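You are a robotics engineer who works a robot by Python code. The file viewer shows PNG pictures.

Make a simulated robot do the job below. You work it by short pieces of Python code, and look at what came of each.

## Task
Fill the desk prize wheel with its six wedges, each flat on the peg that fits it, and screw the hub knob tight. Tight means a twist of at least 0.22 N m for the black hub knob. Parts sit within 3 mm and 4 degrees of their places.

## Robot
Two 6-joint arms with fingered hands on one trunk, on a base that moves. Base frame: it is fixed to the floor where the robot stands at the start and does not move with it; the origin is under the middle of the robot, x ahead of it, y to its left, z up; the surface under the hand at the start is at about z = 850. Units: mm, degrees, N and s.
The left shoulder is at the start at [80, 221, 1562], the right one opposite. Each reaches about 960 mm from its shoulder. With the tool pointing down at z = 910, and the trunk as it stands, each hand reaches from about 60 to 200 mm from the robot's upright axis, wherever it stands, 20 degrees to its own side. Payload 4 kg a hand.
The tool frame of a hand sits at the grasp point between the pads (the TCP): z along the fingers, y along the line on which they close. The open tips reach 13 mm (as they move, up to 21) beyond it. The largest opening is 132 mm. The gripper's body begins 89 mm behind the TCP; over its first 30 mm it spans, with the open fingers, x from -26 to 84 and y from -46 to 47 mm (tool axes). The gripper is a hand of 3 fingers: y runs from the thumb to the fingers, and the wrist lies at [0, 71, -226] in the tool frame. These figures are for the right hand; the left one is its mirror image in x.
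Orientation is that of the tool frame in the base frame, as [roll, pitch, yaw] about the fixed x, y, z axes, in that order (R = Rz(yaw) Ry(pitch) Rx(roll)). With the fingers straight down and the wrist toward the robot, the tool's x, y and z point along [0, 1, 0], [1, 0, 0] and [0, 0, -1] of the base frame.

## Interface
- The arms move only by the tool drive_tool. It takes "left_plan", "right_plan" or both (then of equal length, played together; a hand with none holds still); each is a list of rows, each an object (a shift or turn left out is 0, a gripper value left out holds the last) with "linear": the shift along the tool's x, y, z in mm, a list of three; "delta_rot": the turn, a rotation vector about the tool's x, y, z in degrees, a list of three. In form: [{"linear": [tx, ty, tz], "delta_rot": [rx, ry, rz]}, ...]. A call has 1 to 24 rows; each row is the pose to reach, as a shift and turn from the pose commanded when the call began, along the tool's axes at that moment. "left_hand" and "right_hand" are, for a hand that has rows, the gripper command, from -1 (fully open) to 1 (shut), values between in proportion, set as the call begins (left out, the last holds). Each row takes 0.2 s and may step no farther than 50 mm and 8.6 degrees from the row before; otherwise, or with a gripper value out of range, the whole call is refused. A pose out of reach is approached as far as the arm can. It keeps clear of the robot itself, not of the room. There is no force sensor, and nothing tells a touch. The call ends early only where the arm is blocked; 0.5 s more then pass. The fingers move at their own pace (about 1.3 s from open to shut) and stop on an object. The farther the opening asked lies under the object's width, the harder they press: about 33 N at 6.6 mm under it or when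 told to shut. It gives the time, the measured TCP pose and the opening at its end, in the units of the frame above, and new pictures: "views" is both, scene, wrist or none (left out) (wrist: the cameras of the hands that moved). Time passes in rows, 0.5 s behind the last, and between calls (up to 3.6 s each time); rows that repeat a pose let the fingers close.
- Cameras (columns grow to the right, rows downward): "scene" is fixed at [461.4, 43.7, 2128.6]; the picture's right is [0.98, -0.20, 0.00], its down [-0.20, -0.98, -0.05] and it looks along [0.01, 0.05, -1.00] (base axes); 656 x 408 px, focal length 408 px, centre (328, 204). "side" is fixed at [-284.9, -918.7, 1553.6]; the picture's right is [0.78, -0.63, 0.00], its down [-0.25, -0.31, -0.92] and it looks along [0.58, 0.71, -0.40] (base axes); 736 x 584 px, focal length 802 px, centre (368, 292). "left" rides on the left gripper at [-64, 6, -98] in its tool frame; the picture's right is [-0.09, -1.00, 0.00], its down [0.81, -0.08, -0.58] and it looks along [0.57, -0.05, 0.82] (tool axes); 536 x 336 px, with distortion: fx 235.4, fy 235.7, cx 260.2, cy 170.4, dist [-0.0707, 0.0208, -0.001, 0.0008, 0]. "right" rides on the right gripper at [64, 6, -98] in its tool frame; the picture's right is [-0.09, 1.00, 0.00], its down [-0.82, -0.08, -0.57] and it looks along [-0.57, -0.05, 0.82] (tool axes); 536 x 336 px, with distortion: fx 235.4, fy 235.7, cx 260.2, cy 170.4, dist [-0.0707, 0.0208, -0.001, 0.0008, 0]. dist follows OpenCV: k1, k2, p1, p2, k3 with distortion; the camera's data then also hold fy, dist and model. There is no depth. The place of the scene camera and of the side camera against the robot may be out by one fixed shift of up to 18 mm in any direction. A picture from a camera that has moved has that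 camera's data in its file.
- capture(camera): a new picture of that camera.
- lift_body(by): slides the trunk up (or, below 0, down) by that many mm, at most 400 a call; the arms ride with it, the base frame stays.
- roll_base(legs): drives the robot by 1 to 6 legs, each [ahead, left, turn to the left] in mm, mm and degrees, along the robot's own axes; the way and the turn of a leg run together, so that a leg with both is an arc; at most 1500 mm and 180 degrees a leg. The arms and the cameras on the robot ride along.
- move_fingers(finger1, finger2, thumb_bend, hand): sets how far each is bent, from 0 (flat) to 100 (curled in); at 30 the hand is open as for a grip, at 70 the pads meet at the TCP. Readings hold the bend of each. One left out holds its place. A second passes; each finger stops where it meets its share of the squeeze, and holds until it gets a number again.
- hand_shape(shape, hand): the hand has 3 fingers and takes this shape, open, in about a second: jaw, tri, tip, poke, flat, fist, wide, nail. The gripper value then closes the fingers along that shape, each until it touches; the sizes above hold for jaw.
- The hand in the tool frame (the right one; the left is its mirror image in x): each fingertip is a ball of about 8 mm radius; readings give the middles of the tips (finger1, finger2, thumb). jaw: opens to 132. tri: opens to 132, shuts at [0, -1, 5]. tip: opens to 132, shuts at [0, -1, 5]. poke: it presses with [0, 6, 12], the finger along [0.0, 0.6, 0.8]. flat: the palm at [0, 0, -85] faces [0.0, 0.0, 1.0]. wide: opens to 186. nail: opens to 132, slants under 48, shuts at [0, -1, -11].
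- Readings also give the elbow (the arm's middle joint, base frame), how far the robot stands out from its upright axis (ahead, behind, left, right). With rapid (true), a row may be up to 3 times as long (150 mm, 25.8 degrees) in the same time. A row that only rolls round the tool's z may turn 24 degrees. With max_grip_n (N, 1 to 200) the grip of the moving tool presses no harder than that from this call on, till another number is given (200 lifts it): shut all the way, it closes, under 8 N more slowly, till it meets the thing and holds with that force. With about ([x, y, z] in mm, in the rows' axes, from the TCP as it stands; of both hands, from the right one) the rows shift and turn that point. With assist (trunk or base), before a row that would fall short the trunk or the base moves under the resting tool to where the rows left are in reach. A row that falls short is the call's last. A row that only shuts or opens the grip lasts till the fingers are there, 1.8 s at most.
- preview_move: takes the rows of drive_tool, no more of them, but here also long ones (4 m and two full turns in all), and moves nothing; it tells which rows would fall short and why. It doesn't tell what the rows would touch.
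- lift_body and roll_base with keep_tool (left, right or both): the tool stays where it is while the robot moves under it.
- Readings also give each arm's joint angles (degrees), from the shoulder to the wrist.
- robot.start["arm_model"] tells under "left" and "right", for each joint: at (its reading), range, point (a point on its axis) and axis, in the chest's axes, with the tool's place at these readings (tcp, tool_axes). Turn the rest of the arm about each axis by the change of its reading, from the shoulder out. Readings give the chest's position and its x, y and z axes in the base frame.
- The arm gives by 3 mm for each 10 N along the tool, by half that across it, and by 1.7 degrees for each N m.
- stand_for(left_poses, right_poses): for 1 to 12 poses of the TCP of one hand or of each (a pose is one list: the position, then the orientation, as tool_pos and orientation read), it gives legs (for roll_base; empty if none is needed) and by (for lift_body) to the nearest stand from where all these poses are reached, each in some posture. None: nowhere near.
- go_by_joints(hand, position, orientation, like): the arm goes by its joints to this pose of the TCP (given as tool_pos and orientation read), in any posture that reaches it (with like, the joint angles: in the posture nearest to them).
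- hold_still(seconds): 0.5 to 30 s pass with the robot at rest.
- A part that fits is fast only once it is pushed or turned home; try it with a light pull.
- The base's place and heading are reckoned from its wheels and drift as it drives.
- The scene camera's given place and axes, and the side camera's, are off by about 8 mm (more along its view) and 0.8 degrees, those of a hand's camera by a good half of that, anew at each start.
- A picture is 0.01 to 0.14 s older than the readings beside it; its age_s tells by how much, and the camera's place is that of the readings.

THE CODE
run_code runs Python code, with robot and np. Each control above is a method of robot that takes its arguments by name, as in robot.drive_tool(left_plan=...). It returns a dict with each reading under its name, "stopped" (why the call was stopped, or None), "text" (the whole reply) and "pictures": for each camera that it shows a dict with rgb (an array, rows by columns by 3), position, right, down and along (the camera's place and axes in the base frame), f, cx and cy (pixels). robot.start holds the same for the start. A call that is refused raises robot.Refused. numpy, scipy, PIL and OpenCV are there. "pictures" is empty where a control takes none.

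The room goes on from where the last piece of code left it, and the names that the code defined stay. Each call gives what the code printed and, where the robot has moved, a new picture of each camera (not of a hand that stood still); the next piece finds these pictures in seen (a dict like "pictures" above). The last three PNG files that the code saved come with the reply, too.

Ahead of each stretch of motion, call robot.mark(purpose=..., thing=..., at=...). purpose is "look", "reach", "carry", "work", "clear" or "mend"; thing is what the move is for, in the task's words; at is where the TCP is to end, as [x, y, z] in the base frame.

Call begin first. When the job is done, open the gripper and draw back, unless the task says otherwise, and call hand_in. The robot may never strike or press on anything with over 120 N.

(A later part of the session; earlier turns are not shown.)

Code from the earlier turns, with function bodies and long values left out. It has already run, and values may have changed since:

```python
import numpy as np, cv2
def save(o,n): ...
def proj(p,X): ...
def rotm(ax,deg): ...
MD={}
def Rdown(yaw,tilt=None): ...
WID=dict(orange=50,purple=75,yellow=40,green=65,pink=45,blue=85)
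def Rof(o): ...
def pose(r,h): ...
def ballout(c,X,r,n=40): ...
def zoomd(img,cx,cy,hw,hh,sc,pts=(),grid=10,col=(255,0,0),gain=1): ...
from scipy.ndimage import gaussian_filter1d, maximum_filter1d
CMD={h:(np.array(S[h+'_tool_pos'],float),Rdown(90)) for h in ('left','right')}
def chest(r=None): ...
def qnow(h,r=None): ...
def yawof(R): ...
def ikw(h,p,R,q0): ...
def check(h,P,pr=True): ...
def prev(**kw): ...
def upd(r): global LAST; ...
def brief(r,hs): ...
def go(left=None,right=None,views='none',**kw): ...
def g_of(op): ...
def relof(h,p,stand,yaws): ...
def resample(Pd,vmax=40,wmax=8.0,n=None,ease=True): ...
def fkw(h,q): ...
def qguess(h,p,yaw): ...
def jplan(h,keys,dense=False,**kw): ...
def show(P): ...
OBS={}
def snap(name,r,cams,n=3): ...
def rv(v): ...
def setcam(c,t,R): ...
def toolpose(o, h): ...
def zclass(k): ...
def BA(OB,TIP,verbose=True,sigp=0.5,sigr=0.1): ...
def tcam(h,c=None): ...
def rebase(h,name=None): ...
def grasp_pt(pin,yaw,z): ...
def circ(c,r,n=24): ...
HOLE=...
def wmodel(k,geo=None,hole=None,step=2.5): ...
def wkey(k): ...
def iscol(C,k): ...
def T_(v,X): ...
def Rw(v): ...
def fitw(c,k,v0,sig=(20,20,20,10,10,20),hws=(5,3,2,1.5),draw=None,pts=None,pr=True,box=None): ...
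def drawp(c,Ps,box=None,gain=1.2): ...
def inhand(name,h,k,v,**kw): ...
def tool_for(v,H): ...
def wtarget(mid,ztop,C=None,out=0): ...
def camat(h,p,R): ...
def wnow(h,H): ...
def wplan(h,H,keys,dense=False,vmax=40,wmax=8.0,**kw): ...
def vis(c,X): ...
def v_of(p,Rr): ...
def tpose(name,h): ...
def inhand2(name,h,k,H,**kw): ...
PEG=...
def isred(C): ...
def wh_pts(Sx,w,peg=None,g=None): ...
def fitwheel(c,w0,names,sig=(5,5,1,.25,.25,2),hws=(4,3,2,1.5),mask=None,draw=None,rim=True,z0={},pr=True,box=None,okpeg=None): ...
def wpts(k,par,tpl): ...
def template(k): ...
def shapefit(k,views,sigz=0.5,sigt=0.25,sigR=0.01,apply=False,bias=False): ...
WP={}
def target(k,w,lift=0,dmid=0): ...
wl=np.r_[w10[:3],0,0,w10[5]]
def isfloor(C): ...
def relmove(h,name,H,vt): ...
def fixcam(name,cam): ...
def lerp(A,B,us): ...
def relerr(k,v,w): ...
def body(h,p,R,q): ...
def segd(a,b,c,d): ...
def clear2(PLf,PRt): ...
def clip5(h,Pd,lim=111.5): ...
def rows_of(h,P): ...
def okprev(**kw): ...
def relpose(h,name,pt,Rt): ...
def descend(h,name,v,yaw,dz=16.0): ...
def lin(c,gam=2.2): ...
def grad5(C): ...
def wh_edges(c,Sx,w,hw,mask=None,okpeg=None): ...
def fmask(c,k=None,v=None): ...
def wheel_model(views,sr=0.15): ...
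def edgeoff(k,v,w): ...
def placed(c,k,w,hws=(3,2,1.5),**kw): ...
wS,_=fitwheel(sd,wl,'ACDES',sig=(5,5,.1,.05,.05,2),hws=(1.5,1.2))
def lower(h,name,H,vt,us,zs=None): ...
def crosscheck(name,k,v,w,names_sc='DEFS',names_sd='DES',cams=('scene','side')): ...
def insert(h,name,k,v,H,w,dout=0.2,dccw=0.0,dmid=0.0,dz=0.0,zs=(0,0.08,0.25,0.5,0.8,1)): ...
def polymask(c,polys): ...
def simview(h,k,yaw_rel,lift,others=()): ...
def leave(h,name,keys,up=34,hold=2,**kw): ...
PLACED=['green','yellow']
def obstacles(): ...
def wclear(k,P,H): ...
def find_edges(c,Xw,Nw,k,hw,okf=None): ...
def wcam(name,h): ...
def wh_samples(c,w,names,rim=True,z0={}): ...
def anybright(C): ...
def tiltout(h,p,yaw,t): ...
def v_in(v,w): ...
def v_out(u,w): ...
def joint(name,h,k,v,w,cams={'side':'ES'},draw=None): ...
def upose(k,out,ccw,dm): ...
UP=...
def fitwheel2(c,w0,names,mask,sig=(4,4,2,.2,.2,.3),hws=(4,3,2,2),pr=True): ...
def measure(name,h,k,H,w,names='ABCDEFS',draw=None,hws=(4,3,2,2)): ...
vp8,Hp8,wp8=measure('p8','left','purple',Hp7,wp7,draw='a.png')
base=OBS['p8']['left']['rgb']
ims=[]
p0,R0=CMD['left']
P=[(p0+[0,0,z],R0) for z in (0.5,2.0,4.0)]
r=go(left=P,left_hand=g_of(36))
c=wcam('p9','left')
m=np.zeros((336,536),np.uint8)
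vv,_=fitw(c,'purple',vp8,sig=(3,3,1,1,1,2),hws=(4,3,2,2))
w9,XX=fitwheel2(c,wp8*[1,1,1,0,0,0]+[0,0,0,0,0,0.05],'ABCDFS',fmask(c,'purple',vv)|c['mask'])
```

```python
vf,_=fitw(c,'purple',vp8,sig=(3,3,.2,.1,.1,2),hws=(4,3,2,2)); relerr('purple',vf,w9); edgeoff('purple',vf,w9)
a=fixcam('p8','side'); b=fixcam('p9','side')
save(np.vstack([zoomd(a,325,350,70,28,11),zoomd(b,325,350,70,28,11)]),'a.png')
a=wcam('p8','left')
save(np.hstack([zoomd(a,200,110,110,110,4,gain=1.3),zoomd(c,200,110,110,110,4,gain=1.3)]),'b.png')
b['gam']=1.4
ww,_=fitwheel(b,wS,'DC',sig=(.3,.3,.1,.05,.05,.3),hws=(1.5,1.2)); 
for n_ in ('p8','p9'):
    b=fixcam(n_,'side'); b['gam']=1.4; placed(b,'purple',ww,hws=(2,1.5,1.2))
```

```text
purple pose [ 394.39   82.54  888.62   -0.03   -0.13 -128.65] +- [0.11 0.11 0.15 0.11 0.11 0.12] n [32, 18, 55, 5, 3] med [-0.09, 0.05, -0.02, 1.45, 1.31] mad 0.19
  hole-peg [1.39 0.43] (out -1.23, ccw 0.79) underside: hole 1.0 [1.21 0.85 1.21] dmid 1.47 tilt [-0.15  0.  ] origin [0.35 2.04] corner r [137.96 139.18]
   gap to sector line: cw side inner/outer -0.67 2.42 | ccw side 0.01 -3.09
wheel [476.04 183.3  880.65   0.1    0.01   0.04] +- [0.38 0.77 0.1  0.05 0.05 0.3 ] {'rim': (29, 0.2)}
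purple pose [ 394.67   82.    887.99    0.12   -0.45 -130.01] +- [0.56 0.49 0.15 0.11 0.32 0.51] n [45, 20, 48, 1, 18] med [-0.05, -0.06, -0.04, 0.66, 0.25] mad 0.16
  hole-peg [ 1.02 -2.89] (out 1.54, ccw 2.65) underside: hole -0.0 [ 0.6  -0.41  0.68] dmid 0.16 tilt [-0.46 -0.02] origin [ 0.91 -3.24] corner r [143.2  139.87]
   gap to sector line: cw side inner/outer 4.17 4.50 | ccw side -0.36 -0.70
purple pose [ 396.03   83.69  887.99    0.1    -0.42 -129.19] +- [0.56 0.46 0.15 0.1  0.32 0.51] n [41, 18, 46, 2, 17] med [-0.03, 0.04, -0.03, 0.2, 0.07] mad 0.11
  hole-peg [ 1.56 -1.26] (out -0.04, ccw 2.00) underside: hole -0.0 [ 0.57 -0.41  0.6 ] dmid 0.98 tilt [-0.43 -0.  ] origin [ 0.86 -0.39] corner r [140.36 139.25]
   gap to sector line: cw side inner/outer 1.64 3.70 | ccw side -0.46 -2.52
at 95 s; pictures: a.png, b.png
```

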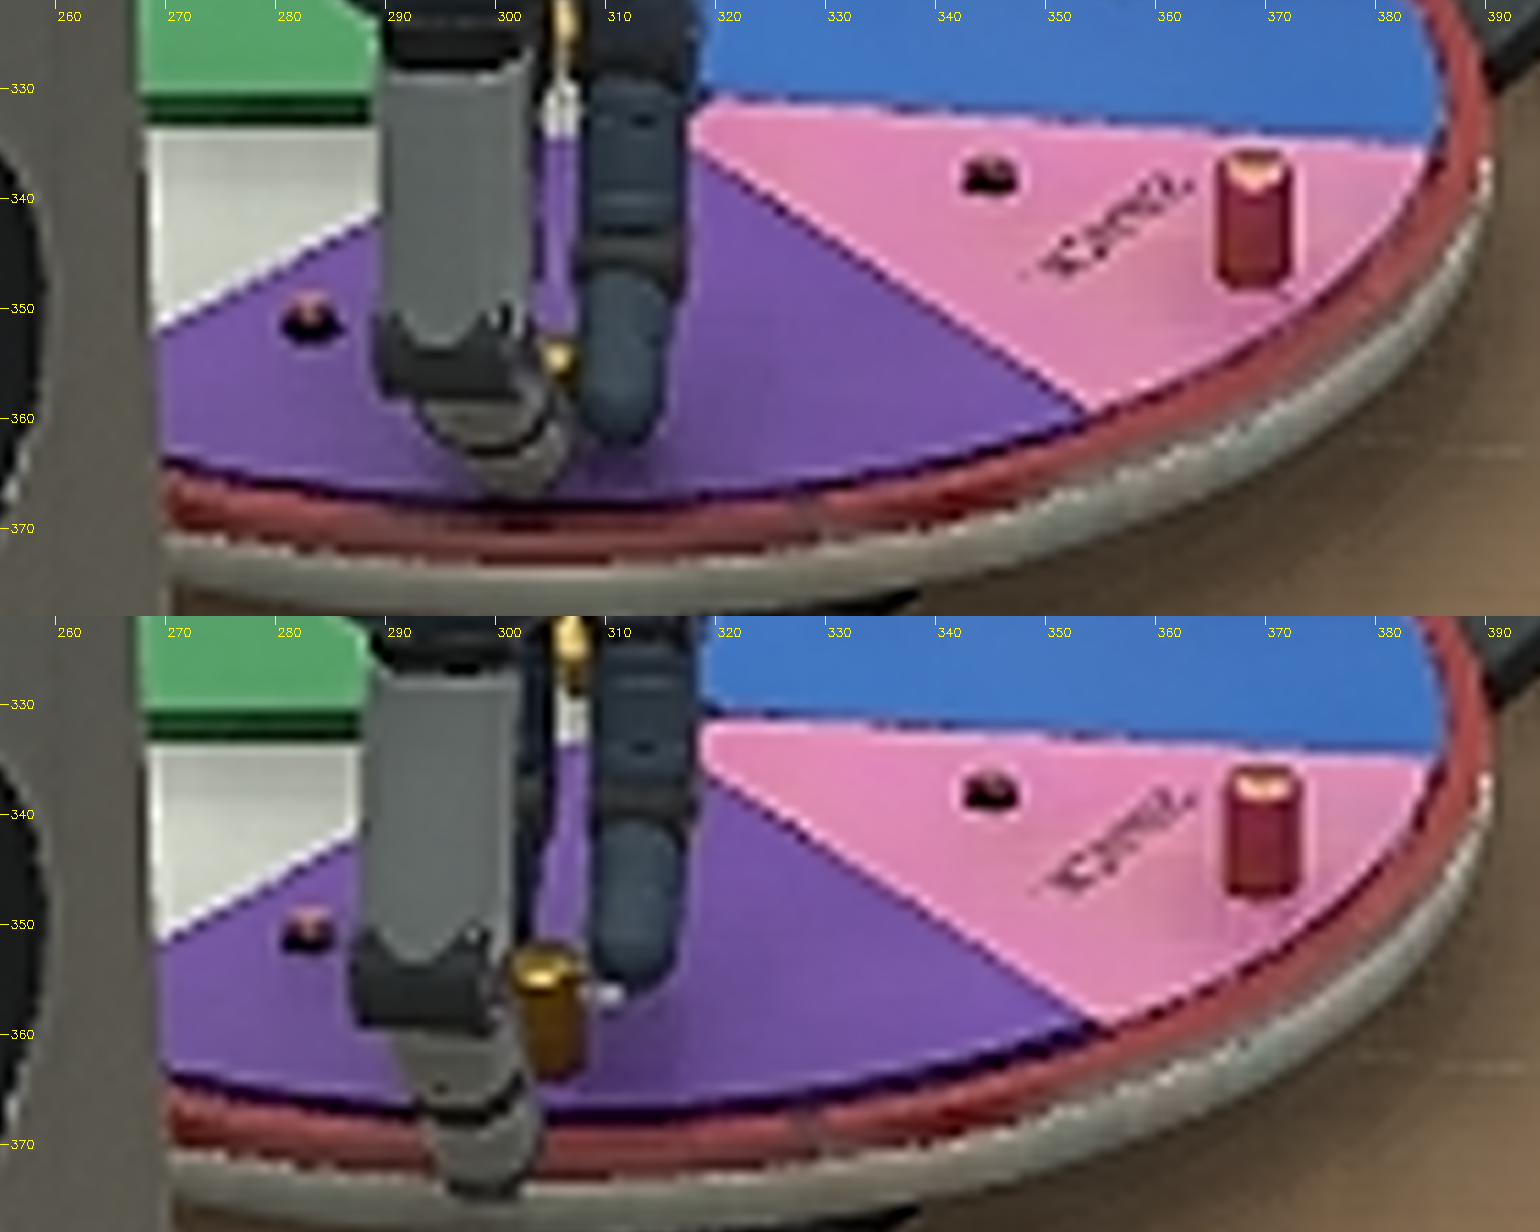

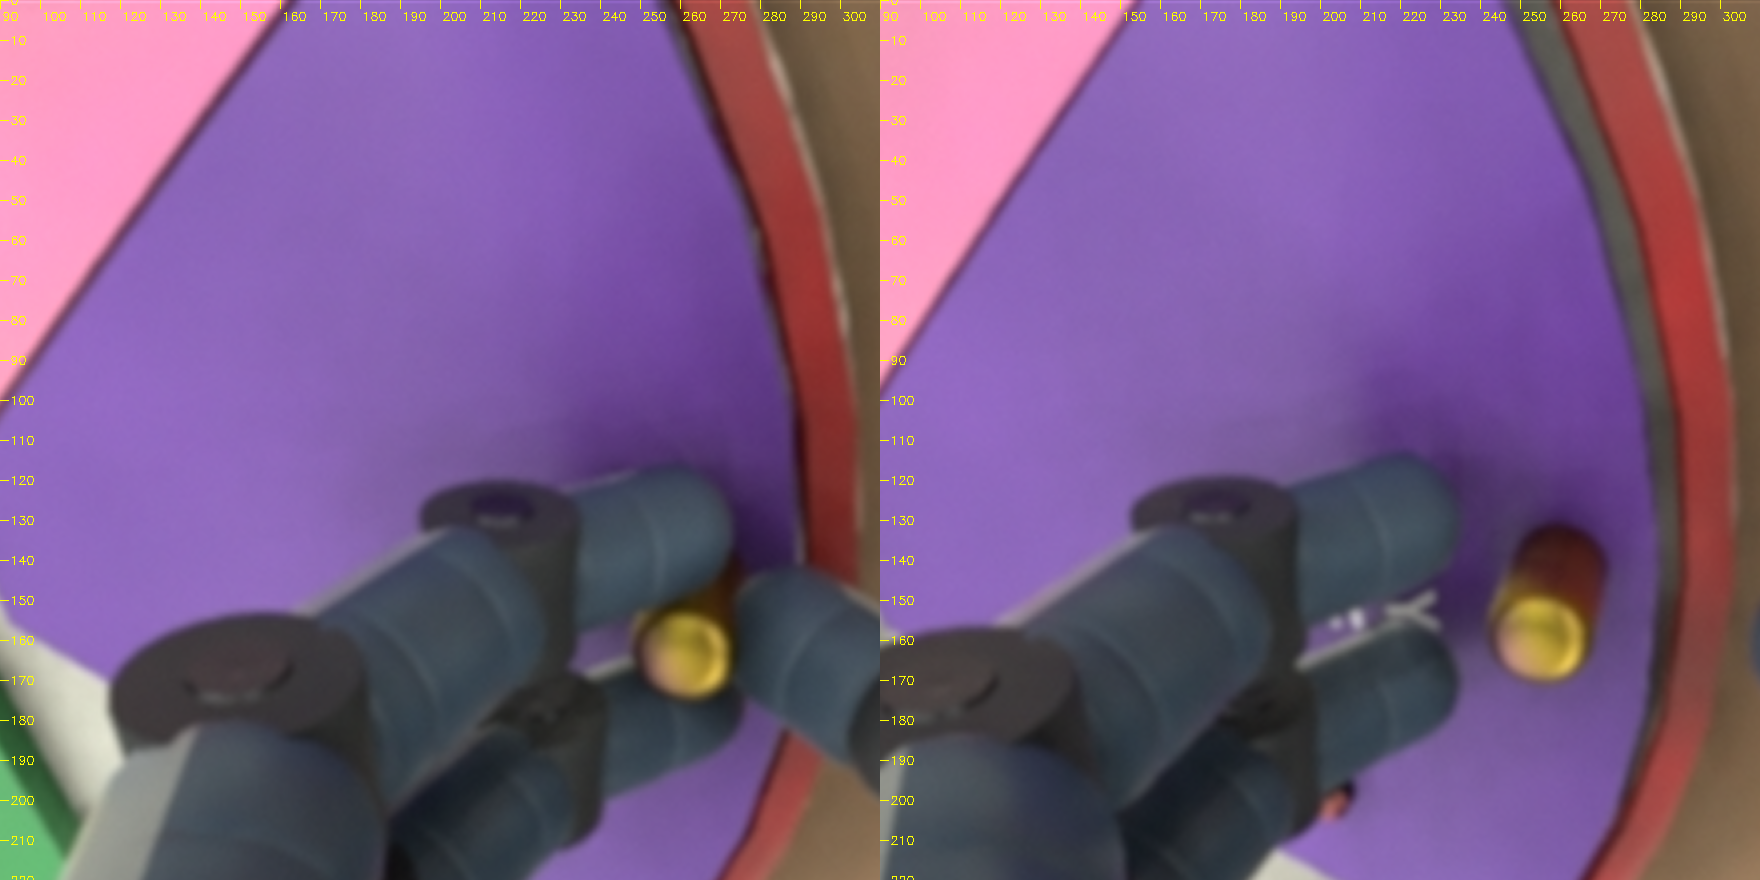

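```python
PLACED.append('purple'); UP['purple']=upose('purple',-1.1,0.4,1.15); print(UP['purple'])
rebase('left','p9')
p0,R0=CMD['left']; vo=WP['orange']; YO=62
hov=grasp_pt(vo,YO,vo[2]+16+34)
Pd=jplan('left',[(p0+[1,3,36],R0),(hov+[-6,-40,22],Rdown(YO+7)),(hov,Rdown(YO))],dense=True)
Pd=clip5('left',Pd); P=resample(Pd,vmax=44,wmax=8.0)
check('left',P)
for p,R in P:
    tips=np.array([[12,26,5],[-12,26,5],[0,-27,4]])@R.T+p
    print(p.round(),round(yawof(R)),round(np.degrees(np.arccos(-R[2,2]))),'lowest tip',round(tips[:,2].min()-8),'r',round(np.linalg.norm(p[:2]-wl[:2])))
clear2(P,[CMD['right']]); print(okprev(left=P))
```

```text
[ -80.44  -97.69    7.5     0.      0.   -129.05]
left 13 rows; qmin [ -52.  -18.   88.  -36. -112.  -66.] qmax [ 11.  -3. 108.  31. -98.  73.] err 0.0 tilt 21.4 end [  11.   -3.   88.  -36. -103.  -66.] dq [ 6.  3.  5.  7.  5. 14.]
[389.  79. 927.] 133 8 lowest tip 911 r 132
[404. 106. 938.] 129 10 lowest tip 921 r 101
[433. 139. 936.] 123 14 lowest tip 917 r 58
[457. 173. 934.] 116 18 lowest tip 914 r 18
[475. 209. 934.] 109 20 lowest tip 913 r 29
[485. 247. 934.] 101 21 lowest tip 912 r 68
[486. 285. 933.] 94 20 lowest tip 912 r 106
[478. 323. 932.] 87 18 lowest tip 912 r 143
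[463. 359. 931.] 80 14 lowest tip 914 r 180
[441. 393. 931.] 73 8 lowest tip 916 r 216
[414. 424. 930.] 69 2 lowest tip 918 r 252
[409. 454. 917.] 64 0 lowest tip 904 r 282
[413. 466. 909.] 62 0 lowest tip 896 r 293
arm gap [138, 148, 167, 192, 221, 255, 288, 291, 289, 288, 289, 292, 293] max u (partition at 660) 385
True
at 95 s; pictures: scene, side
```

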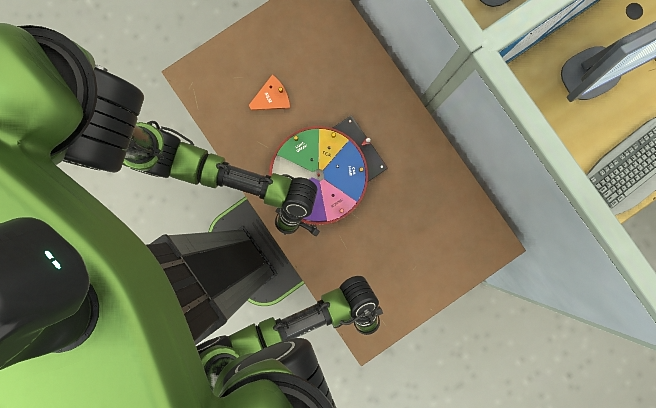

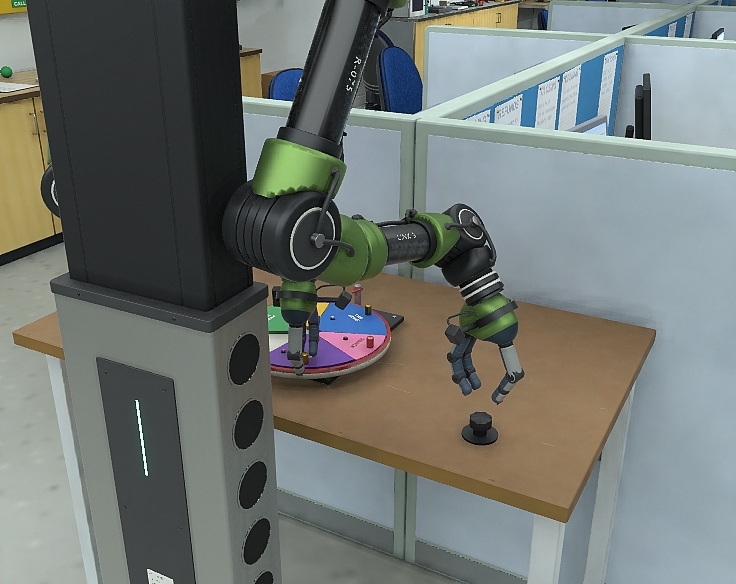

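```python
Pd=jplan('left',[(p0+[1,3,42],R0),(hov+[-6,-40,30],Rdown(YO+7)),(hov,Rdown(YO))],dense=True)
Pd=clip5('left',Pd)
u=np.linspace(0,1,len(Pd)); Pd=[(p+[0,0,14*np.sin(np.pi*np.clip((t-0.1)/0.8,0,1))**2],R) for (p,R),t in zip(Pd,u)]
P=resample(Pd,vmax=42,wmax=8.0)
P=[(p0+[0,0,10],R0)]+P
P[1]=(P[1][0]+[0,0,8],P[1][1])
check('left',P)
for p,R in P:
    tips=np.array([[12,26,5],[-12,26,5],[0,-27,4]])@R.T+p
    print(p.round(),round(yawof(R)),round(np.degrees(np.arccos(-R[2,2]))),'lowest tip',round(tips[:,2].min()-8),'r',round(np.linalg.norm(p[:2]-wl[:2])))
if okprev(left=P):
    robot.mark(purpose='reach',thing='orange wedge',at=hov.round(1).tolist())
    r=go(left=P,left_hand=g_of(36))
    snap('o1',r,['left','side','scene'])
    vo1,Ho1=inhand('o1','left','orange',vo,sig=(6,6,2,.3,.3,3),draw='a.png')
```

```text
left 15 rows; qmin [ -52.  -18.   88.  -36. -113.  -66.] qmax [ 11.  -3. 109.  31. -96.  74.] err 0.0 tilt 21.5 end [  11.   -3.   88.  -36. -103.  -66.] dq [ 6.  3.  6.  7.  5. 14.]
[388.  79. 913.] 133 8 lowest tip 898 r 133
[389.  79. 933.] 133 7 lowest tip 917 r 132
[396.  98. 946.] 131 9 lowest tip 930 r 113
[423. 126. 948.] 125 13 lowest tip 931 r 74
[448. 157. 951.] 119 17 lowest tip 932 r 35
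[468. 190. 953.] 112 20 lowest tip 933 r 12
[482. 225. 955.] 105 21 lowest tip 933 r 46
[488. 262. 955.] 98 22 lowest tip 933 r 83
[487. 299. 953.] 90 20 lowest tip 932 r 119
[478. 335. 950.] 83 18 lowest tip 931 r 155
[462. 370. 946.] 77 13 lowest tip 929 r 190
[439. 402. 942.] 71 8 lowest tip 927 r 225
[413. 431. 938.] 68 2 lowest tip 925 r 259
[410. 456. 918.] 64 0 lowest tip 905 r 284
code89:10: RuntimeWarning: invalid value encountered in arccos
  print(p.round(),round(yawof(R)),round(np.degrees(np.arccos(-R[2,2]))),'lowest tip',round(tips[:,2].min()-8),'r',round(np.linalg.norm(p[:2]-wl[:2])))
Traceback (most recent call last):
  File "code89", line 10, in <module>
    print(p.round(),round(yawof(R)),round(np.degrees(np.arccos(-R[2,2]))),'lowest tip',round(tips[:,2].min()-8),'r',round(np.linalg.norm(p[:2]-wl[:2])))
                                    ~~~~~^^^^^^^^^^^^^^^^^^^^^^^^^^^^^^^^
ValueError: cannot convert float NaN to integer
at 95 s; pictures: none, as the robot has not moved
```

```python
print(P[-1])
if okprev(left=P):
    robot.mark(purpose='reach',thing='orange wedge',at=hov.round(1).tolist())
    r=go(left=P,left_hand=g_of(36))
    snap('o1',r,['left','side','scene'])
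    vo1,Ho1=inhand('o1','left','orange',vo,sig=(6,6,2,.3,.3,3),draw='a.png')
```

```text
(array([412.92, 466.28, 908.8 ]), array([[ 0.47,  0.88,  0.  ],
       [ 0.88, -0.47, -0.  ],
       [ 0.  ,  0.  , -1.  ]]))
left t 98.6 pos [413.9 467.6 908.8] ori [179.9, 0.3, 62.2] d [ 0.98  1.32 -0.  ] dr [-0.31  0.05  0.2 ] open 35.7 q [11.5, -3.8, 0.0, 88.5, -35.8, -102.9, -65.3] stopped None
orange pose [417.34 463.25 857.74   0.05   0.06  15.93] +- [0.11 0.07 0.28 0.25 0.32 0.12] n [36, 26, 38, 0, 18] med [-0.01, -0.02, 0.04, None, 0.22] mad 0.07
  in tool: pin base [-1.35  5.05 51.66] normal [-0.23  0.22] heading 46.25
at 99 s; pictures: scene, left, side, a.png
```

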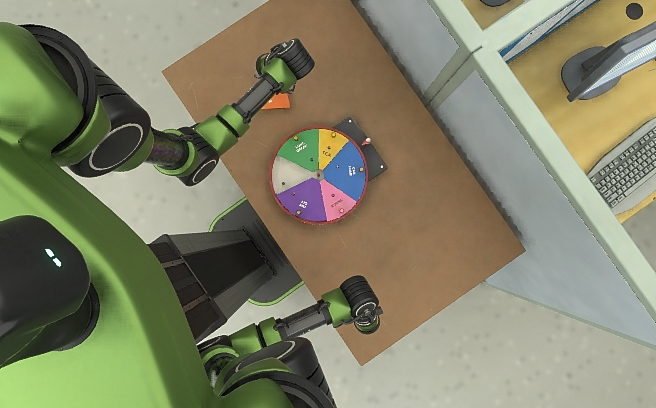

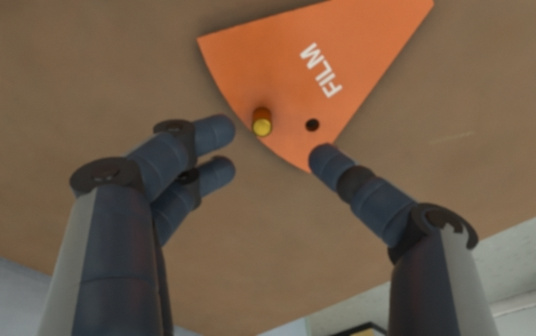

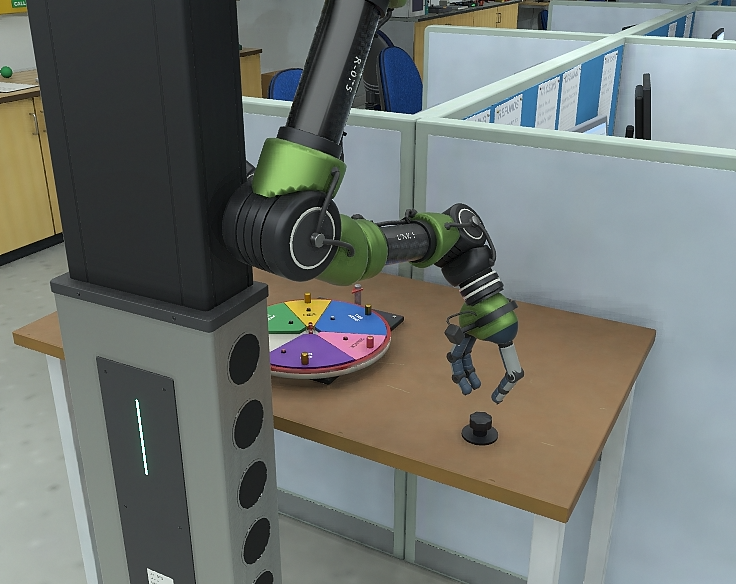

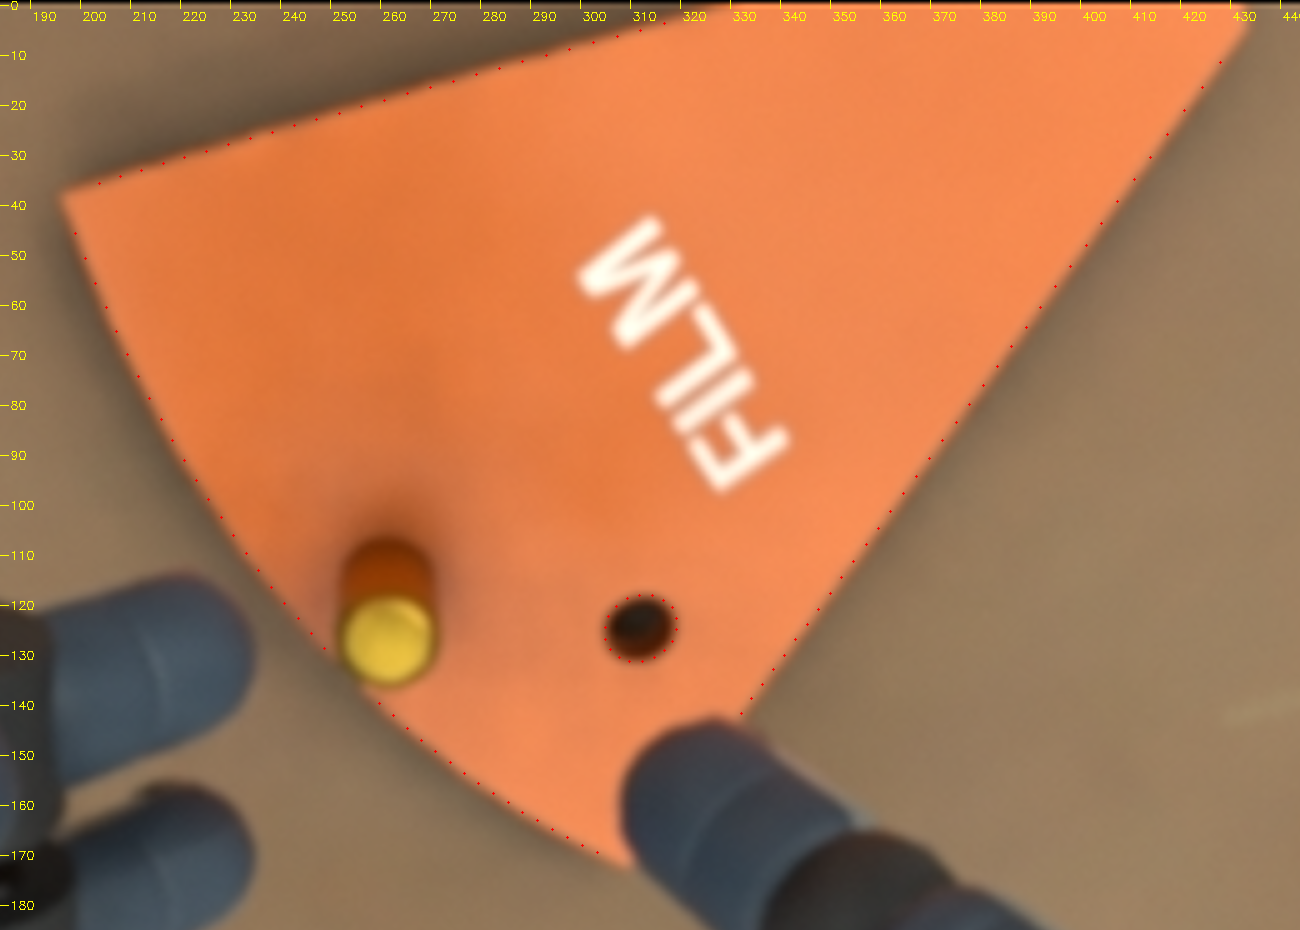

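```python
P=descend('left','o1',vo1,YO)
robot.mark(purpose='reach',thing='orange wedge',at=P[-1][0].round(1).tolist())
r=go(left=P)
snap('o2',r,['left'])
vo2,Ho2=inhand('o2','left','orange',vo1,sig=(4,4,2,.3,.3,2),draw='a.png')
```

```text
left t 100.2 pos [415.4 464.9 872.5] ori [179.9, 0.0, 62.2] d [ 1.    1.12 -0.66] dr [-0.3  -0.11  0.38] open 35.7 q [11.0, -2.5, 0.0, 80.9, -35.0, -97.9, -61.1] stopped None
orange pose [417.4  463.31 856.99   0.13   0.02  16.  ] +- [0.14 0.06 0.26 0.23 0.29 0.1 ] n [36, 29, 26, 0, 0] med [0.01, 0.02, 0.01, None, None] mad 0.06
  in tool: pin base [ 0.61  2.74 15.01] normal [-0.11  0.23] heading 46.19
at 100 s; pictures: scene, left, side, a.png
```

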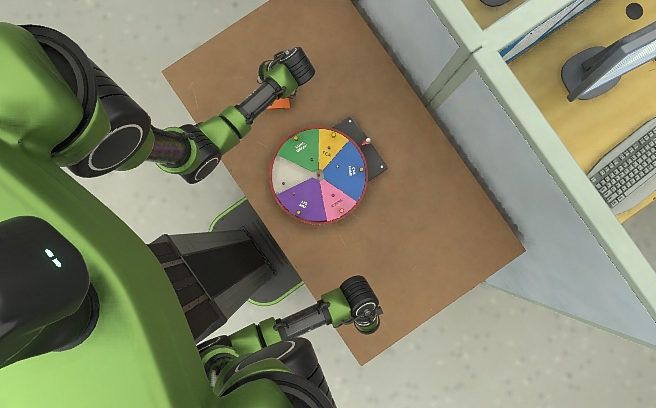

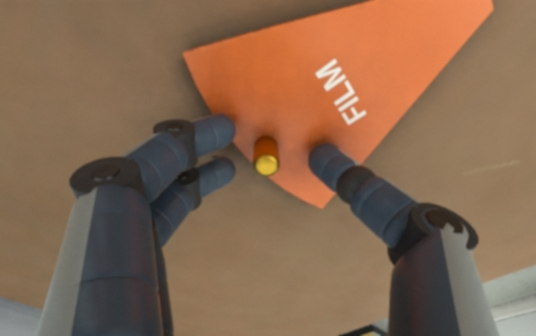

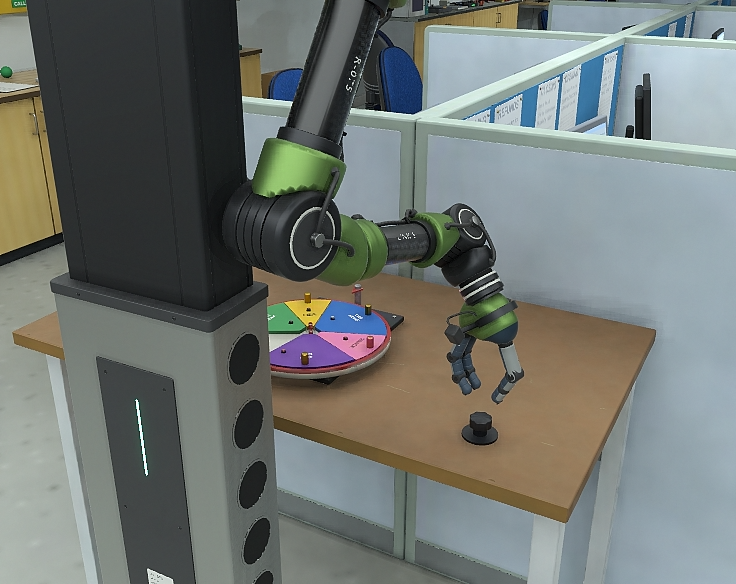

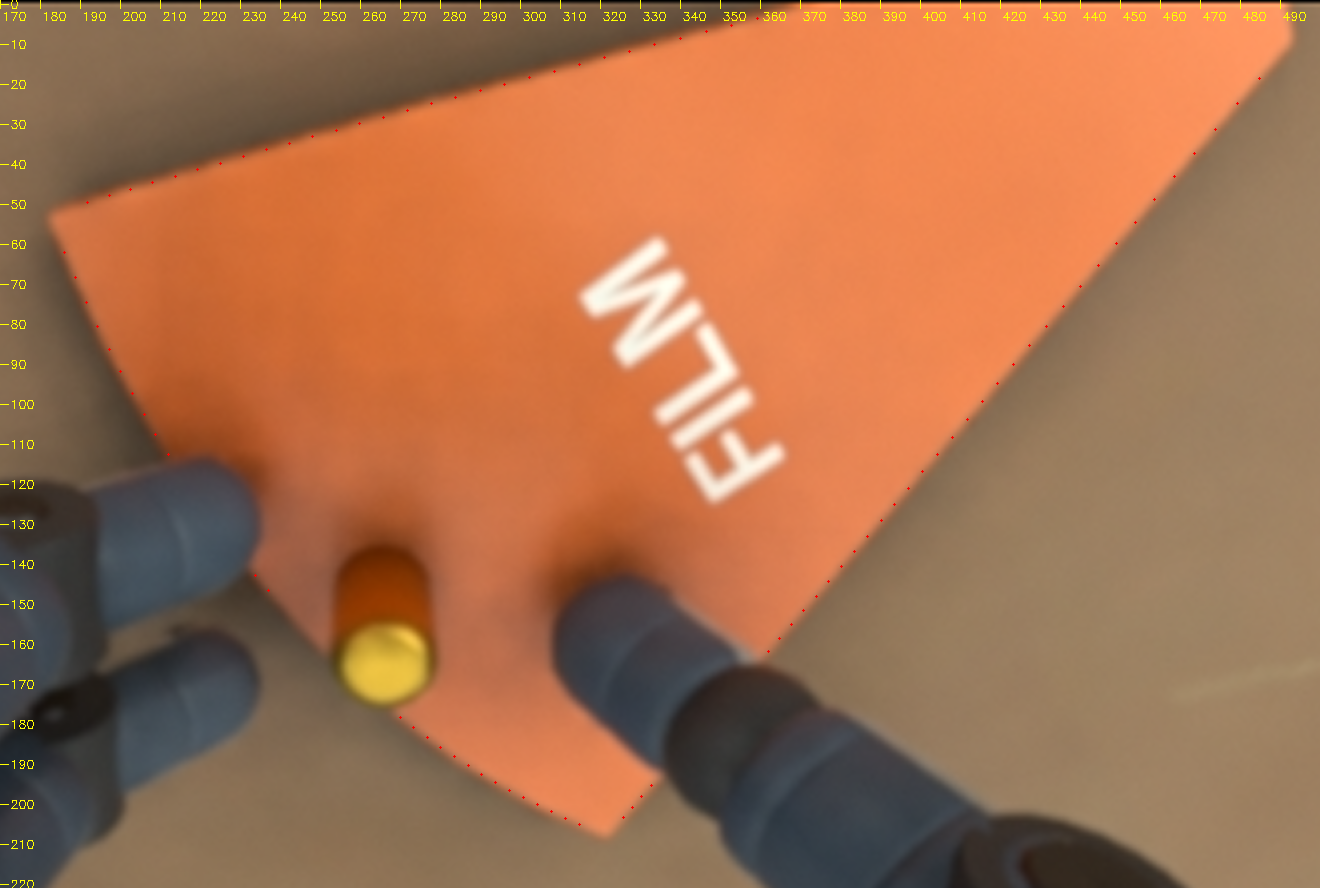

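```python
p0,R0=CMD['left']; pg=p0+R0@np.array([0.5,0,-0.6])
robot.mark(purpose='reach',thing='orange wedge',at=pg.round(1).tolist())
r=go(left=[(pg,R0)]*6,left_hand=g_of(2.2),max_grip_n=10)
print(r['left_fingertips'],r['left_bend'])
snap('o3',r,['left'])
vo3,Ho3=inhand('o3','left','orange',vo2,sig=(4,4,2,1,1,3),draw='a.png')
```

```text
left t 102.8 pos [415.3 465.  872.4] ori [179.9, 0.0, 62.2] d [ 0.66  0.78 -1.36] dr [-0.3  -0.11  0.38] open 1.3 q [11.0, -2.4, 0.0, 80.9, -35.0, -98.0, -61.1] stopped None
[[-12.5, 9.9, 4.4], [11.7, 6.9, 5.3], [0.1, -8.4, 4.2]] [69.0, 70.0, 71.0]
orange pose [418.38 462.87 857.17   0.7    0.21  14.45] +- [0.18 0.06 0.39 0.37 0.44 0.12] n [33, 29, 23, 1, 9] med [-0.01, 0.0, 0.05, 0.62, 0.03] mad 0.05
  in tool: pin base [-0.02  4.02 15.24] normal [-0.6   0.69] heading 47.73
at 103 s; pictures: scene, left, side, a.png
```

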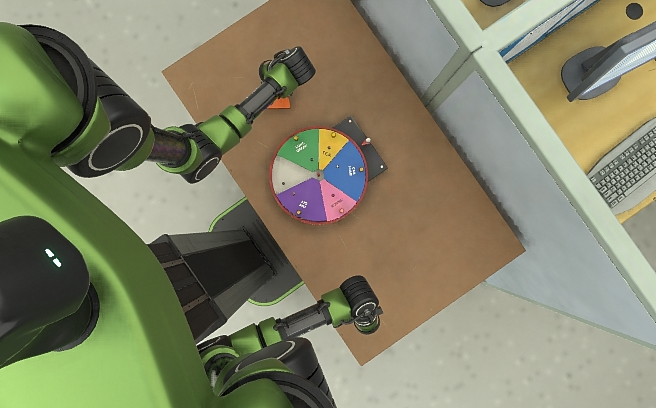

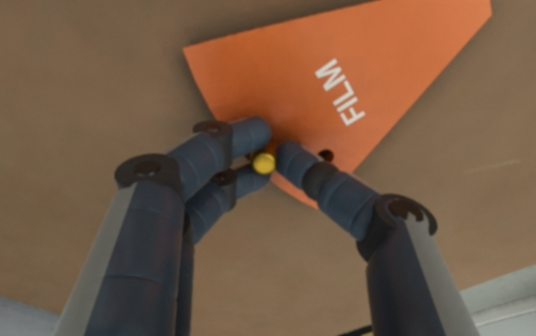

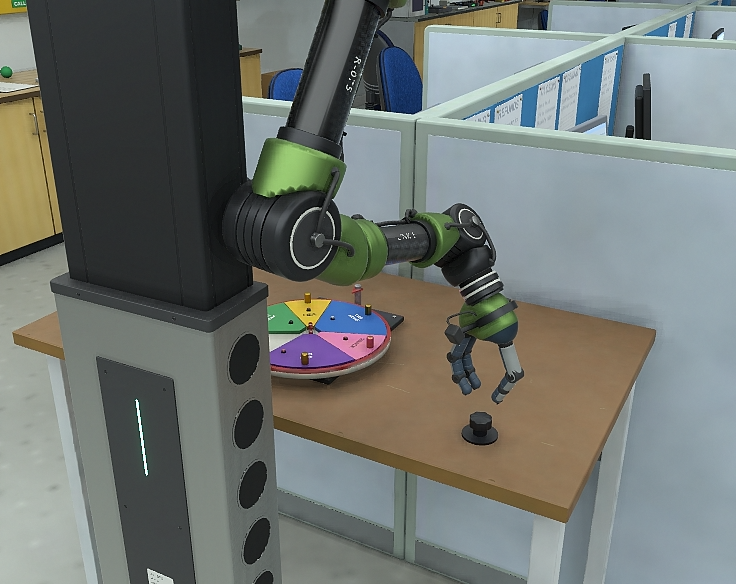

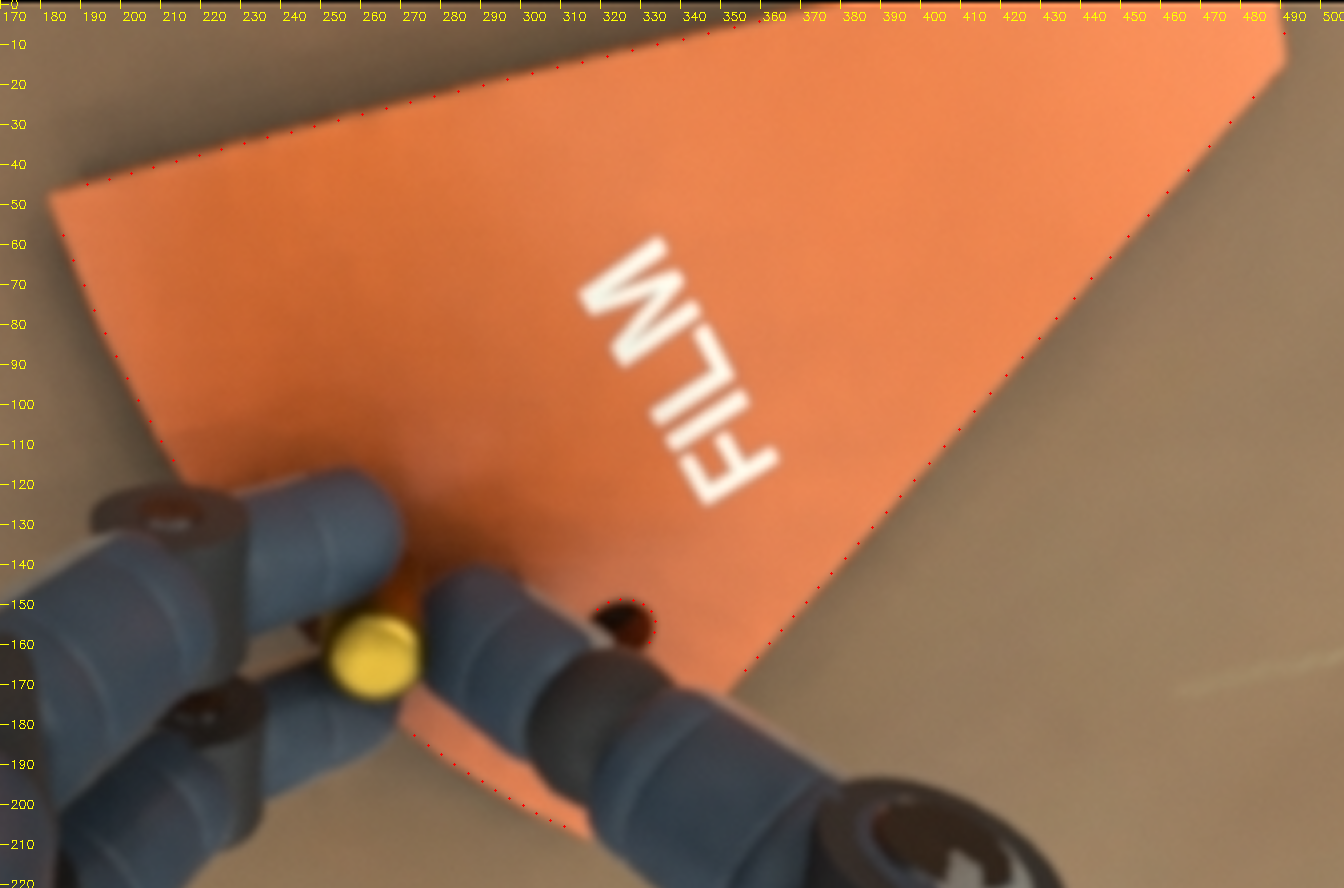

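```python
p0,R0=CMD['left']
P=[(p0+[0,0,z],rotm([0,0,1],a)@R0) for z,a in ((4,0),(13,0),(26,1.5),(38,4),(44,6))]
robot.mark(purpose='carry',thing='orange wedge',at=P[-1][0].round(1).tolist())
r=go(left=P)
print(r['left_fingertips'],r['left_bend'])
snap('o4',r,['left'])
vo4,Ho4=inhand2('o4','left','orange',Ho3,sig=(4,4,3,6,6,4),hws=(8,5,3,2,1.5),draw='a.png')
```

```text
left t 104.5 pos [415.5 465.7 917.1] ori [-179.9, -0.1, 68.1] d [ 0.86  1.48 -0.66] dr [-0.11  0.01  0.28] open 0.6 q [11.3, -3.1, 0.0, 89.3, -34.5, -107.4, -60.9] stopped None
[[-12.5, 9.9, 4.4], [11.2, 5.2, 3.9], [0.3, -9.1, 4.0]] [69.0, 71.0, 71.0]
orange pose [420.14 463.94 902.47   4.1   -2.31  19.14] +- [0.19 0.07 0.44 0.4  0.5  0.11] n [33, 34, 22, 3, 9] med [-0.04, -0.02, 0.02, 0.36, 0.12] mad 0.08
  in tool: pin base [ 0.62  5.01 14.83] normal [-4.48 -0.7 ] heading 49.04
at 104 s; pictures: scene, left, side, a.png
```

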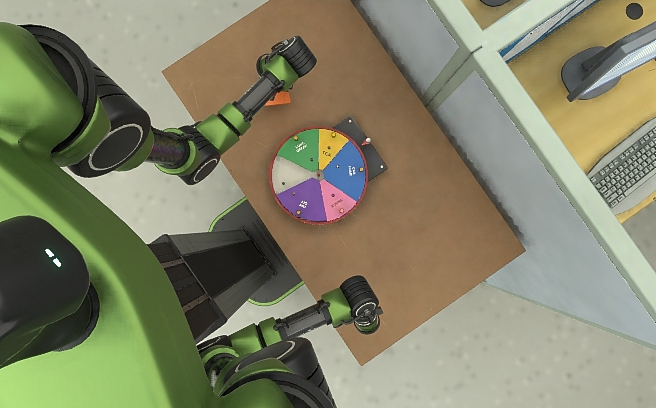

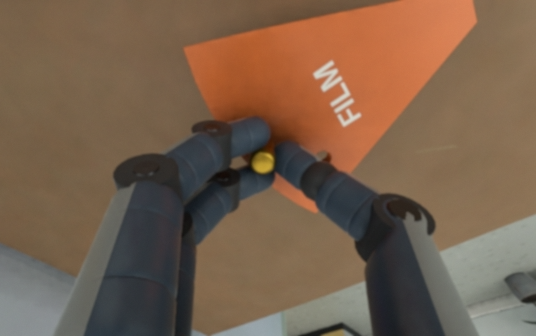

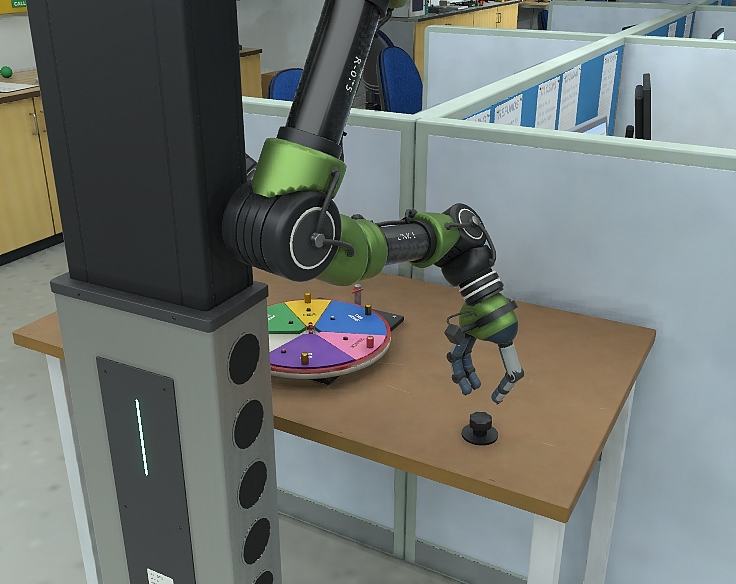

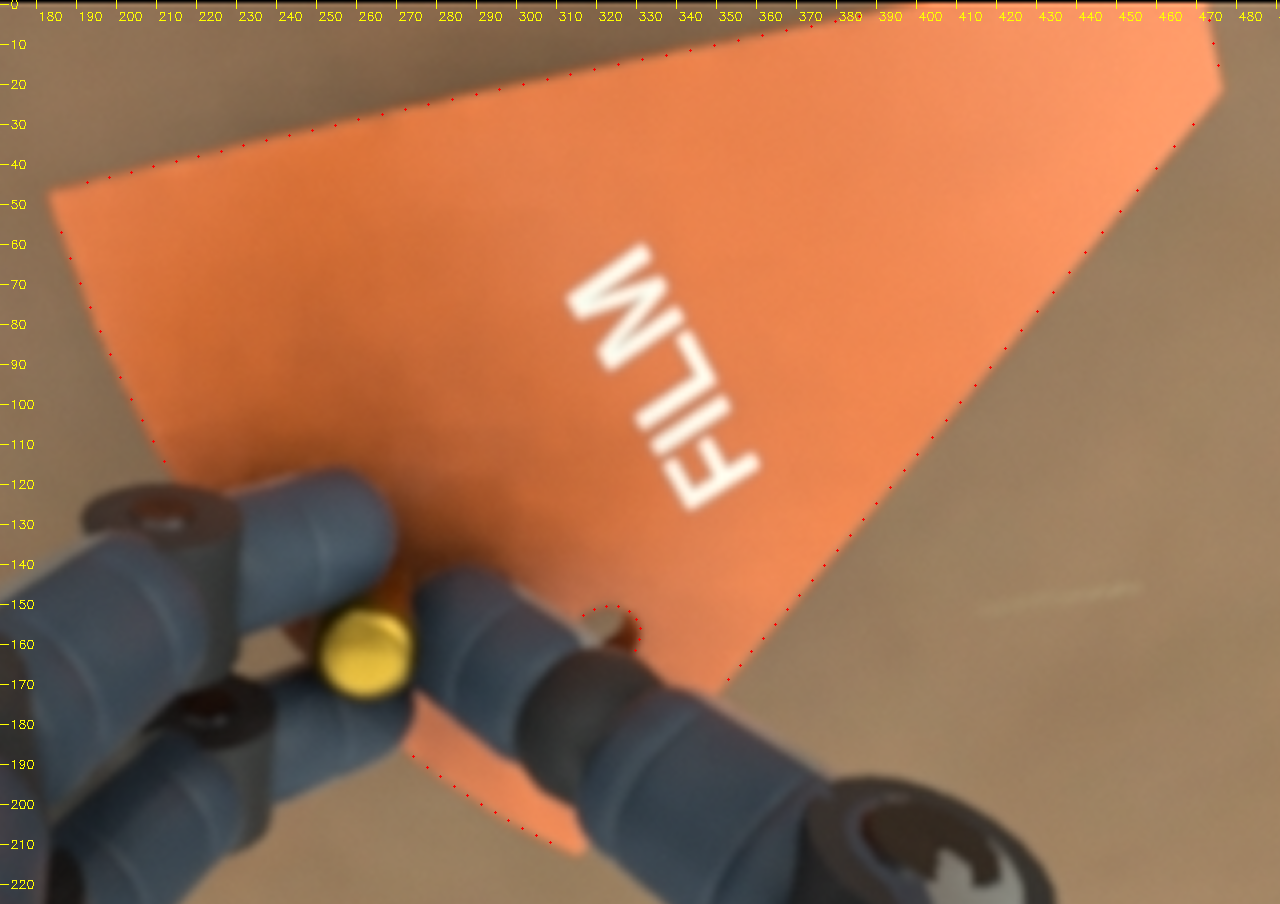

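```python
rebase('left','o4')
vt=target('orange',wl,34); print(vt, wnow('left',Ho4))
def tiltpath(h,Pd,lim=111.0):
    q=qnow(h); T=[]; c,A=chest(); sh=c+A@MD[h]['pt'][0]
    def mk(p,R,t):
        v=p[:2]-sh[:2]; v=v/np.linalg.norm(v); return rotm([v[1],-v[0],0],t)@R
    t=0
    for p,R in Pd:
        t=max(0,t-2)
        while True:
            q1,e=ikw(h,p,mk(p,R,t),q)
            if abs(q1[4])<=lim or t>35: break
            t+=0.5
        T.append(t); q=q1
    T=np.array(T); U=np.linspace(0,1,len(T))
    T=gaussian_filter1d(maximum_filter1d(T,17),7)*np.clip(np.minimum(U,1-U)/0.05,0,1)
    return [(p,mk(p,R,t)) for (p,R),t in zip(Pd,T)]
keys=[[428,440,934,2,-1,55],[420,375,956,0,0,95],[375,262,945,0,0,145],list(vt[:3])+[0,0,vt[5]]]
Pd=tiltpath('left',wplan('left',Ho4,keys,dense=True)); P=resample(Pd,vmax=40,wmax=8.0)
check('left',P); show(P); wclear('orange',P,Ho4); clear2(P,[CMD['right']])
K=wkey('orange'); print([round(min(T_(v_of(p+R@Ho4[0],R@Ho4[1]),K[a])[2]-7.5 for a in('cL','cR','iL','iR'))) for p,R in P])
print(okprev(left=P))
```

```text
[349.52 208.28 922.15   0.     0.   167.09] [420.14 463.94 902.47   4.1   -2.31  19.14]
left 22 rows; qmin [ -12.  -41.   91.  -33. -111.  -57.] qmax [ 19.  -4. 119.  41. -61.  99.] err 0.0 tilt 25.2 end [-12. -41. 119.  40. -61.  99.] dq [ 7.  4.  4.  6. 12. 10.]
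416,464,920 y71 t2 | 418,461,926 y77 t8 | 420,457,932 y84 t12 | 421,451,938 y91 t15 | 422,444,944 y98 t18 | 422,437,949 y106 t21 | 422,427,955 y113 t22 | 421,415,961 y119 t24 | 420,401,965 y126 t24 | 418,387,969 y132 t25 | 416,372,970 y139 t25 | 414,357,970 y147 t24 | 409,341,969 y155 t23 | 403,325,968 y162 t20 | 397,310,967 y170 t16 | 391,295,965 y177 t12 | 385,281,963 y-176 t7 | 378,264,961 y-168 t5 | 370,245,957 y-161 t4 | 362,226,949 y-153 t4 | 355,210,940 y-146 t4 | 351,204,937 y-143 t4
[(84, 'rim100'), (85, 'rim100'), (83, 'rim100'), (76, 'rim110'), (63, 'rim120'), (46, 'rim120'), (28, 'rim110'), (18, 'rim110'), (9, 'pin_green'), (19, 'pin_green'), (26, 'pin_green'), (32, 'pin_green'), (37, 'pin_green'), (37, 'rim140'), (39, 'rim150'), (41, 'pin_green'), (37, 'pin_green'), (32, 'pin_green'), (28, 'pin_green'), (22, 'S'), (14, 'S'), (14, 'S')]
arm gap [293, 290, 287, 283, 278, 273, 266, 259, 252, 245, 238, 232, 227, 224, 224, 228, 234, 238, 246, 264, 284, 279] max u (partition at 660) 386
[887, 882, 881, 882, 884, 887, 893, 901, 911, 920, 929, 930, 930, 931, 933, 936, 938, 938, 935, 927, 918, 915]
True
at 104 s; pictures: scene, side
```

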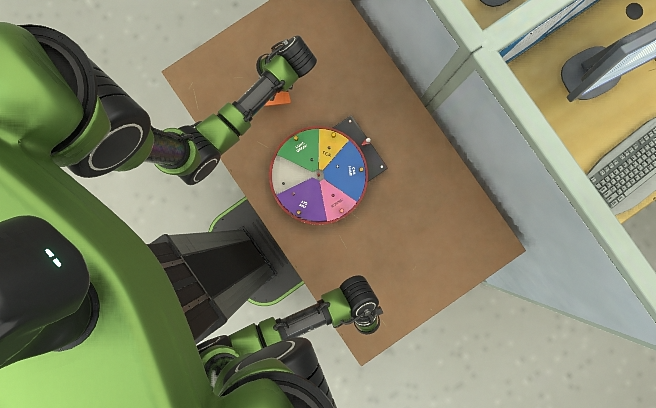

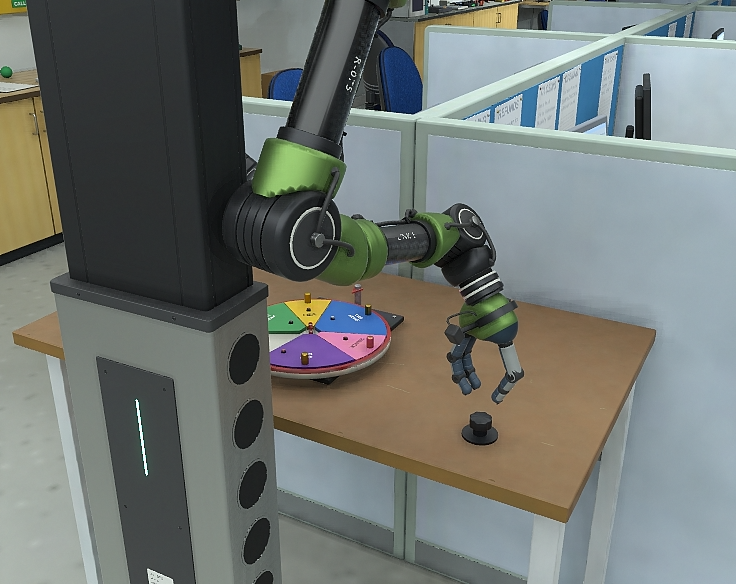

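```python
keys=[[436,462,938,2,-1,52],[438,412,962,0,0,95],[388,280,947,0,0,143],list(vt[:3])+[0,0,vt[5]]]
Pd=tiltpath('left',wplan('left',Ho4,keys,dense=True),lim=111.5); P=resample(Pd,vmax=40,wmax=8.0)
check('left',P); show(P); wclear('orange',P,Ho4); clear2(P,[CMD['right']])
print([round(min(T_(v_of(p+R@Ho4[0],R@Ho4[1]),K[a])[2]-7.5 for a in('cL','cR','iL','iR'))) for p,R in P])
print(okprev(left=P))
```

```text
left 22 rows; qmin [ -12.  -41.   91.  -33. -111.  -57.] qmax [ 21.  -3. 119.  41. -61.  99.] err 0.0 tilt 26.6 end [-12. -41. 119.  40. -61.  99.] dq [ 8.  5.  4.  6. 12. 10.]
417,464,922 y71 t2 | 421,464,928 y77 t8 | 425,463,936 y84 t12 | 428,462,944 y91 t16 | 430,461,950 y99 t19 | 431,459,956 y106 t21 | 432,453,962 y113 t23 | 432,444,967 y120 t25 | 433,433,972 y126 t25 | 434,421,975 y133 t26 | 434,408,976 y140 t26 | 433,393,976 y147 t26 | 428,375,975 y155 t24 | 421,355,973 y163 t22 | 413,335,970 y170 t18 | 406,316,968 y177 t14 | 398,298,965 y-175 t9 | 389,278,962 y-169 t5 | 379,255,957 y-161 t4 | 367,232,949 y-153 t4 | 356,212,940 y-146 t4 | 351,204,937 y-143 t4
[(84, 'rim100'), (88, 'rim100'), (89, 'rim100'), (85, 'rim110'), (76, 'rim110'), (63, 'rim110'), (50, 'rim110'), (36, 'rim100'), (27, 'rim100'), (25, 'pin_green'), (26, 'pin_green'), (27, 'pin_green'), (27, 'pin_green'), (35, 'pin_green'), (40, 'pin_green'), (41, 'pin_green'), (39, 'pin_green'), (34, 'pin_green'), (28, 'pin_green'), (22, 'S'), (14, 'S'), (14, 'S')]
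arm gap [293, 291, 289, 286, 284, 280, 276, 270, 265, 259, 253, 246, 239, 233, 230, 231, 235, 238, 243, 260, 285, 279] max u (partition at 660) 388
[888, 885, 885, 887, 889, 892, 898, 906, 914, 923, 931, 935, 934, 934, 935, 937, 939, 939, 935, 927, 918, 915]
True
at 104 s; pictures: scene, side
```

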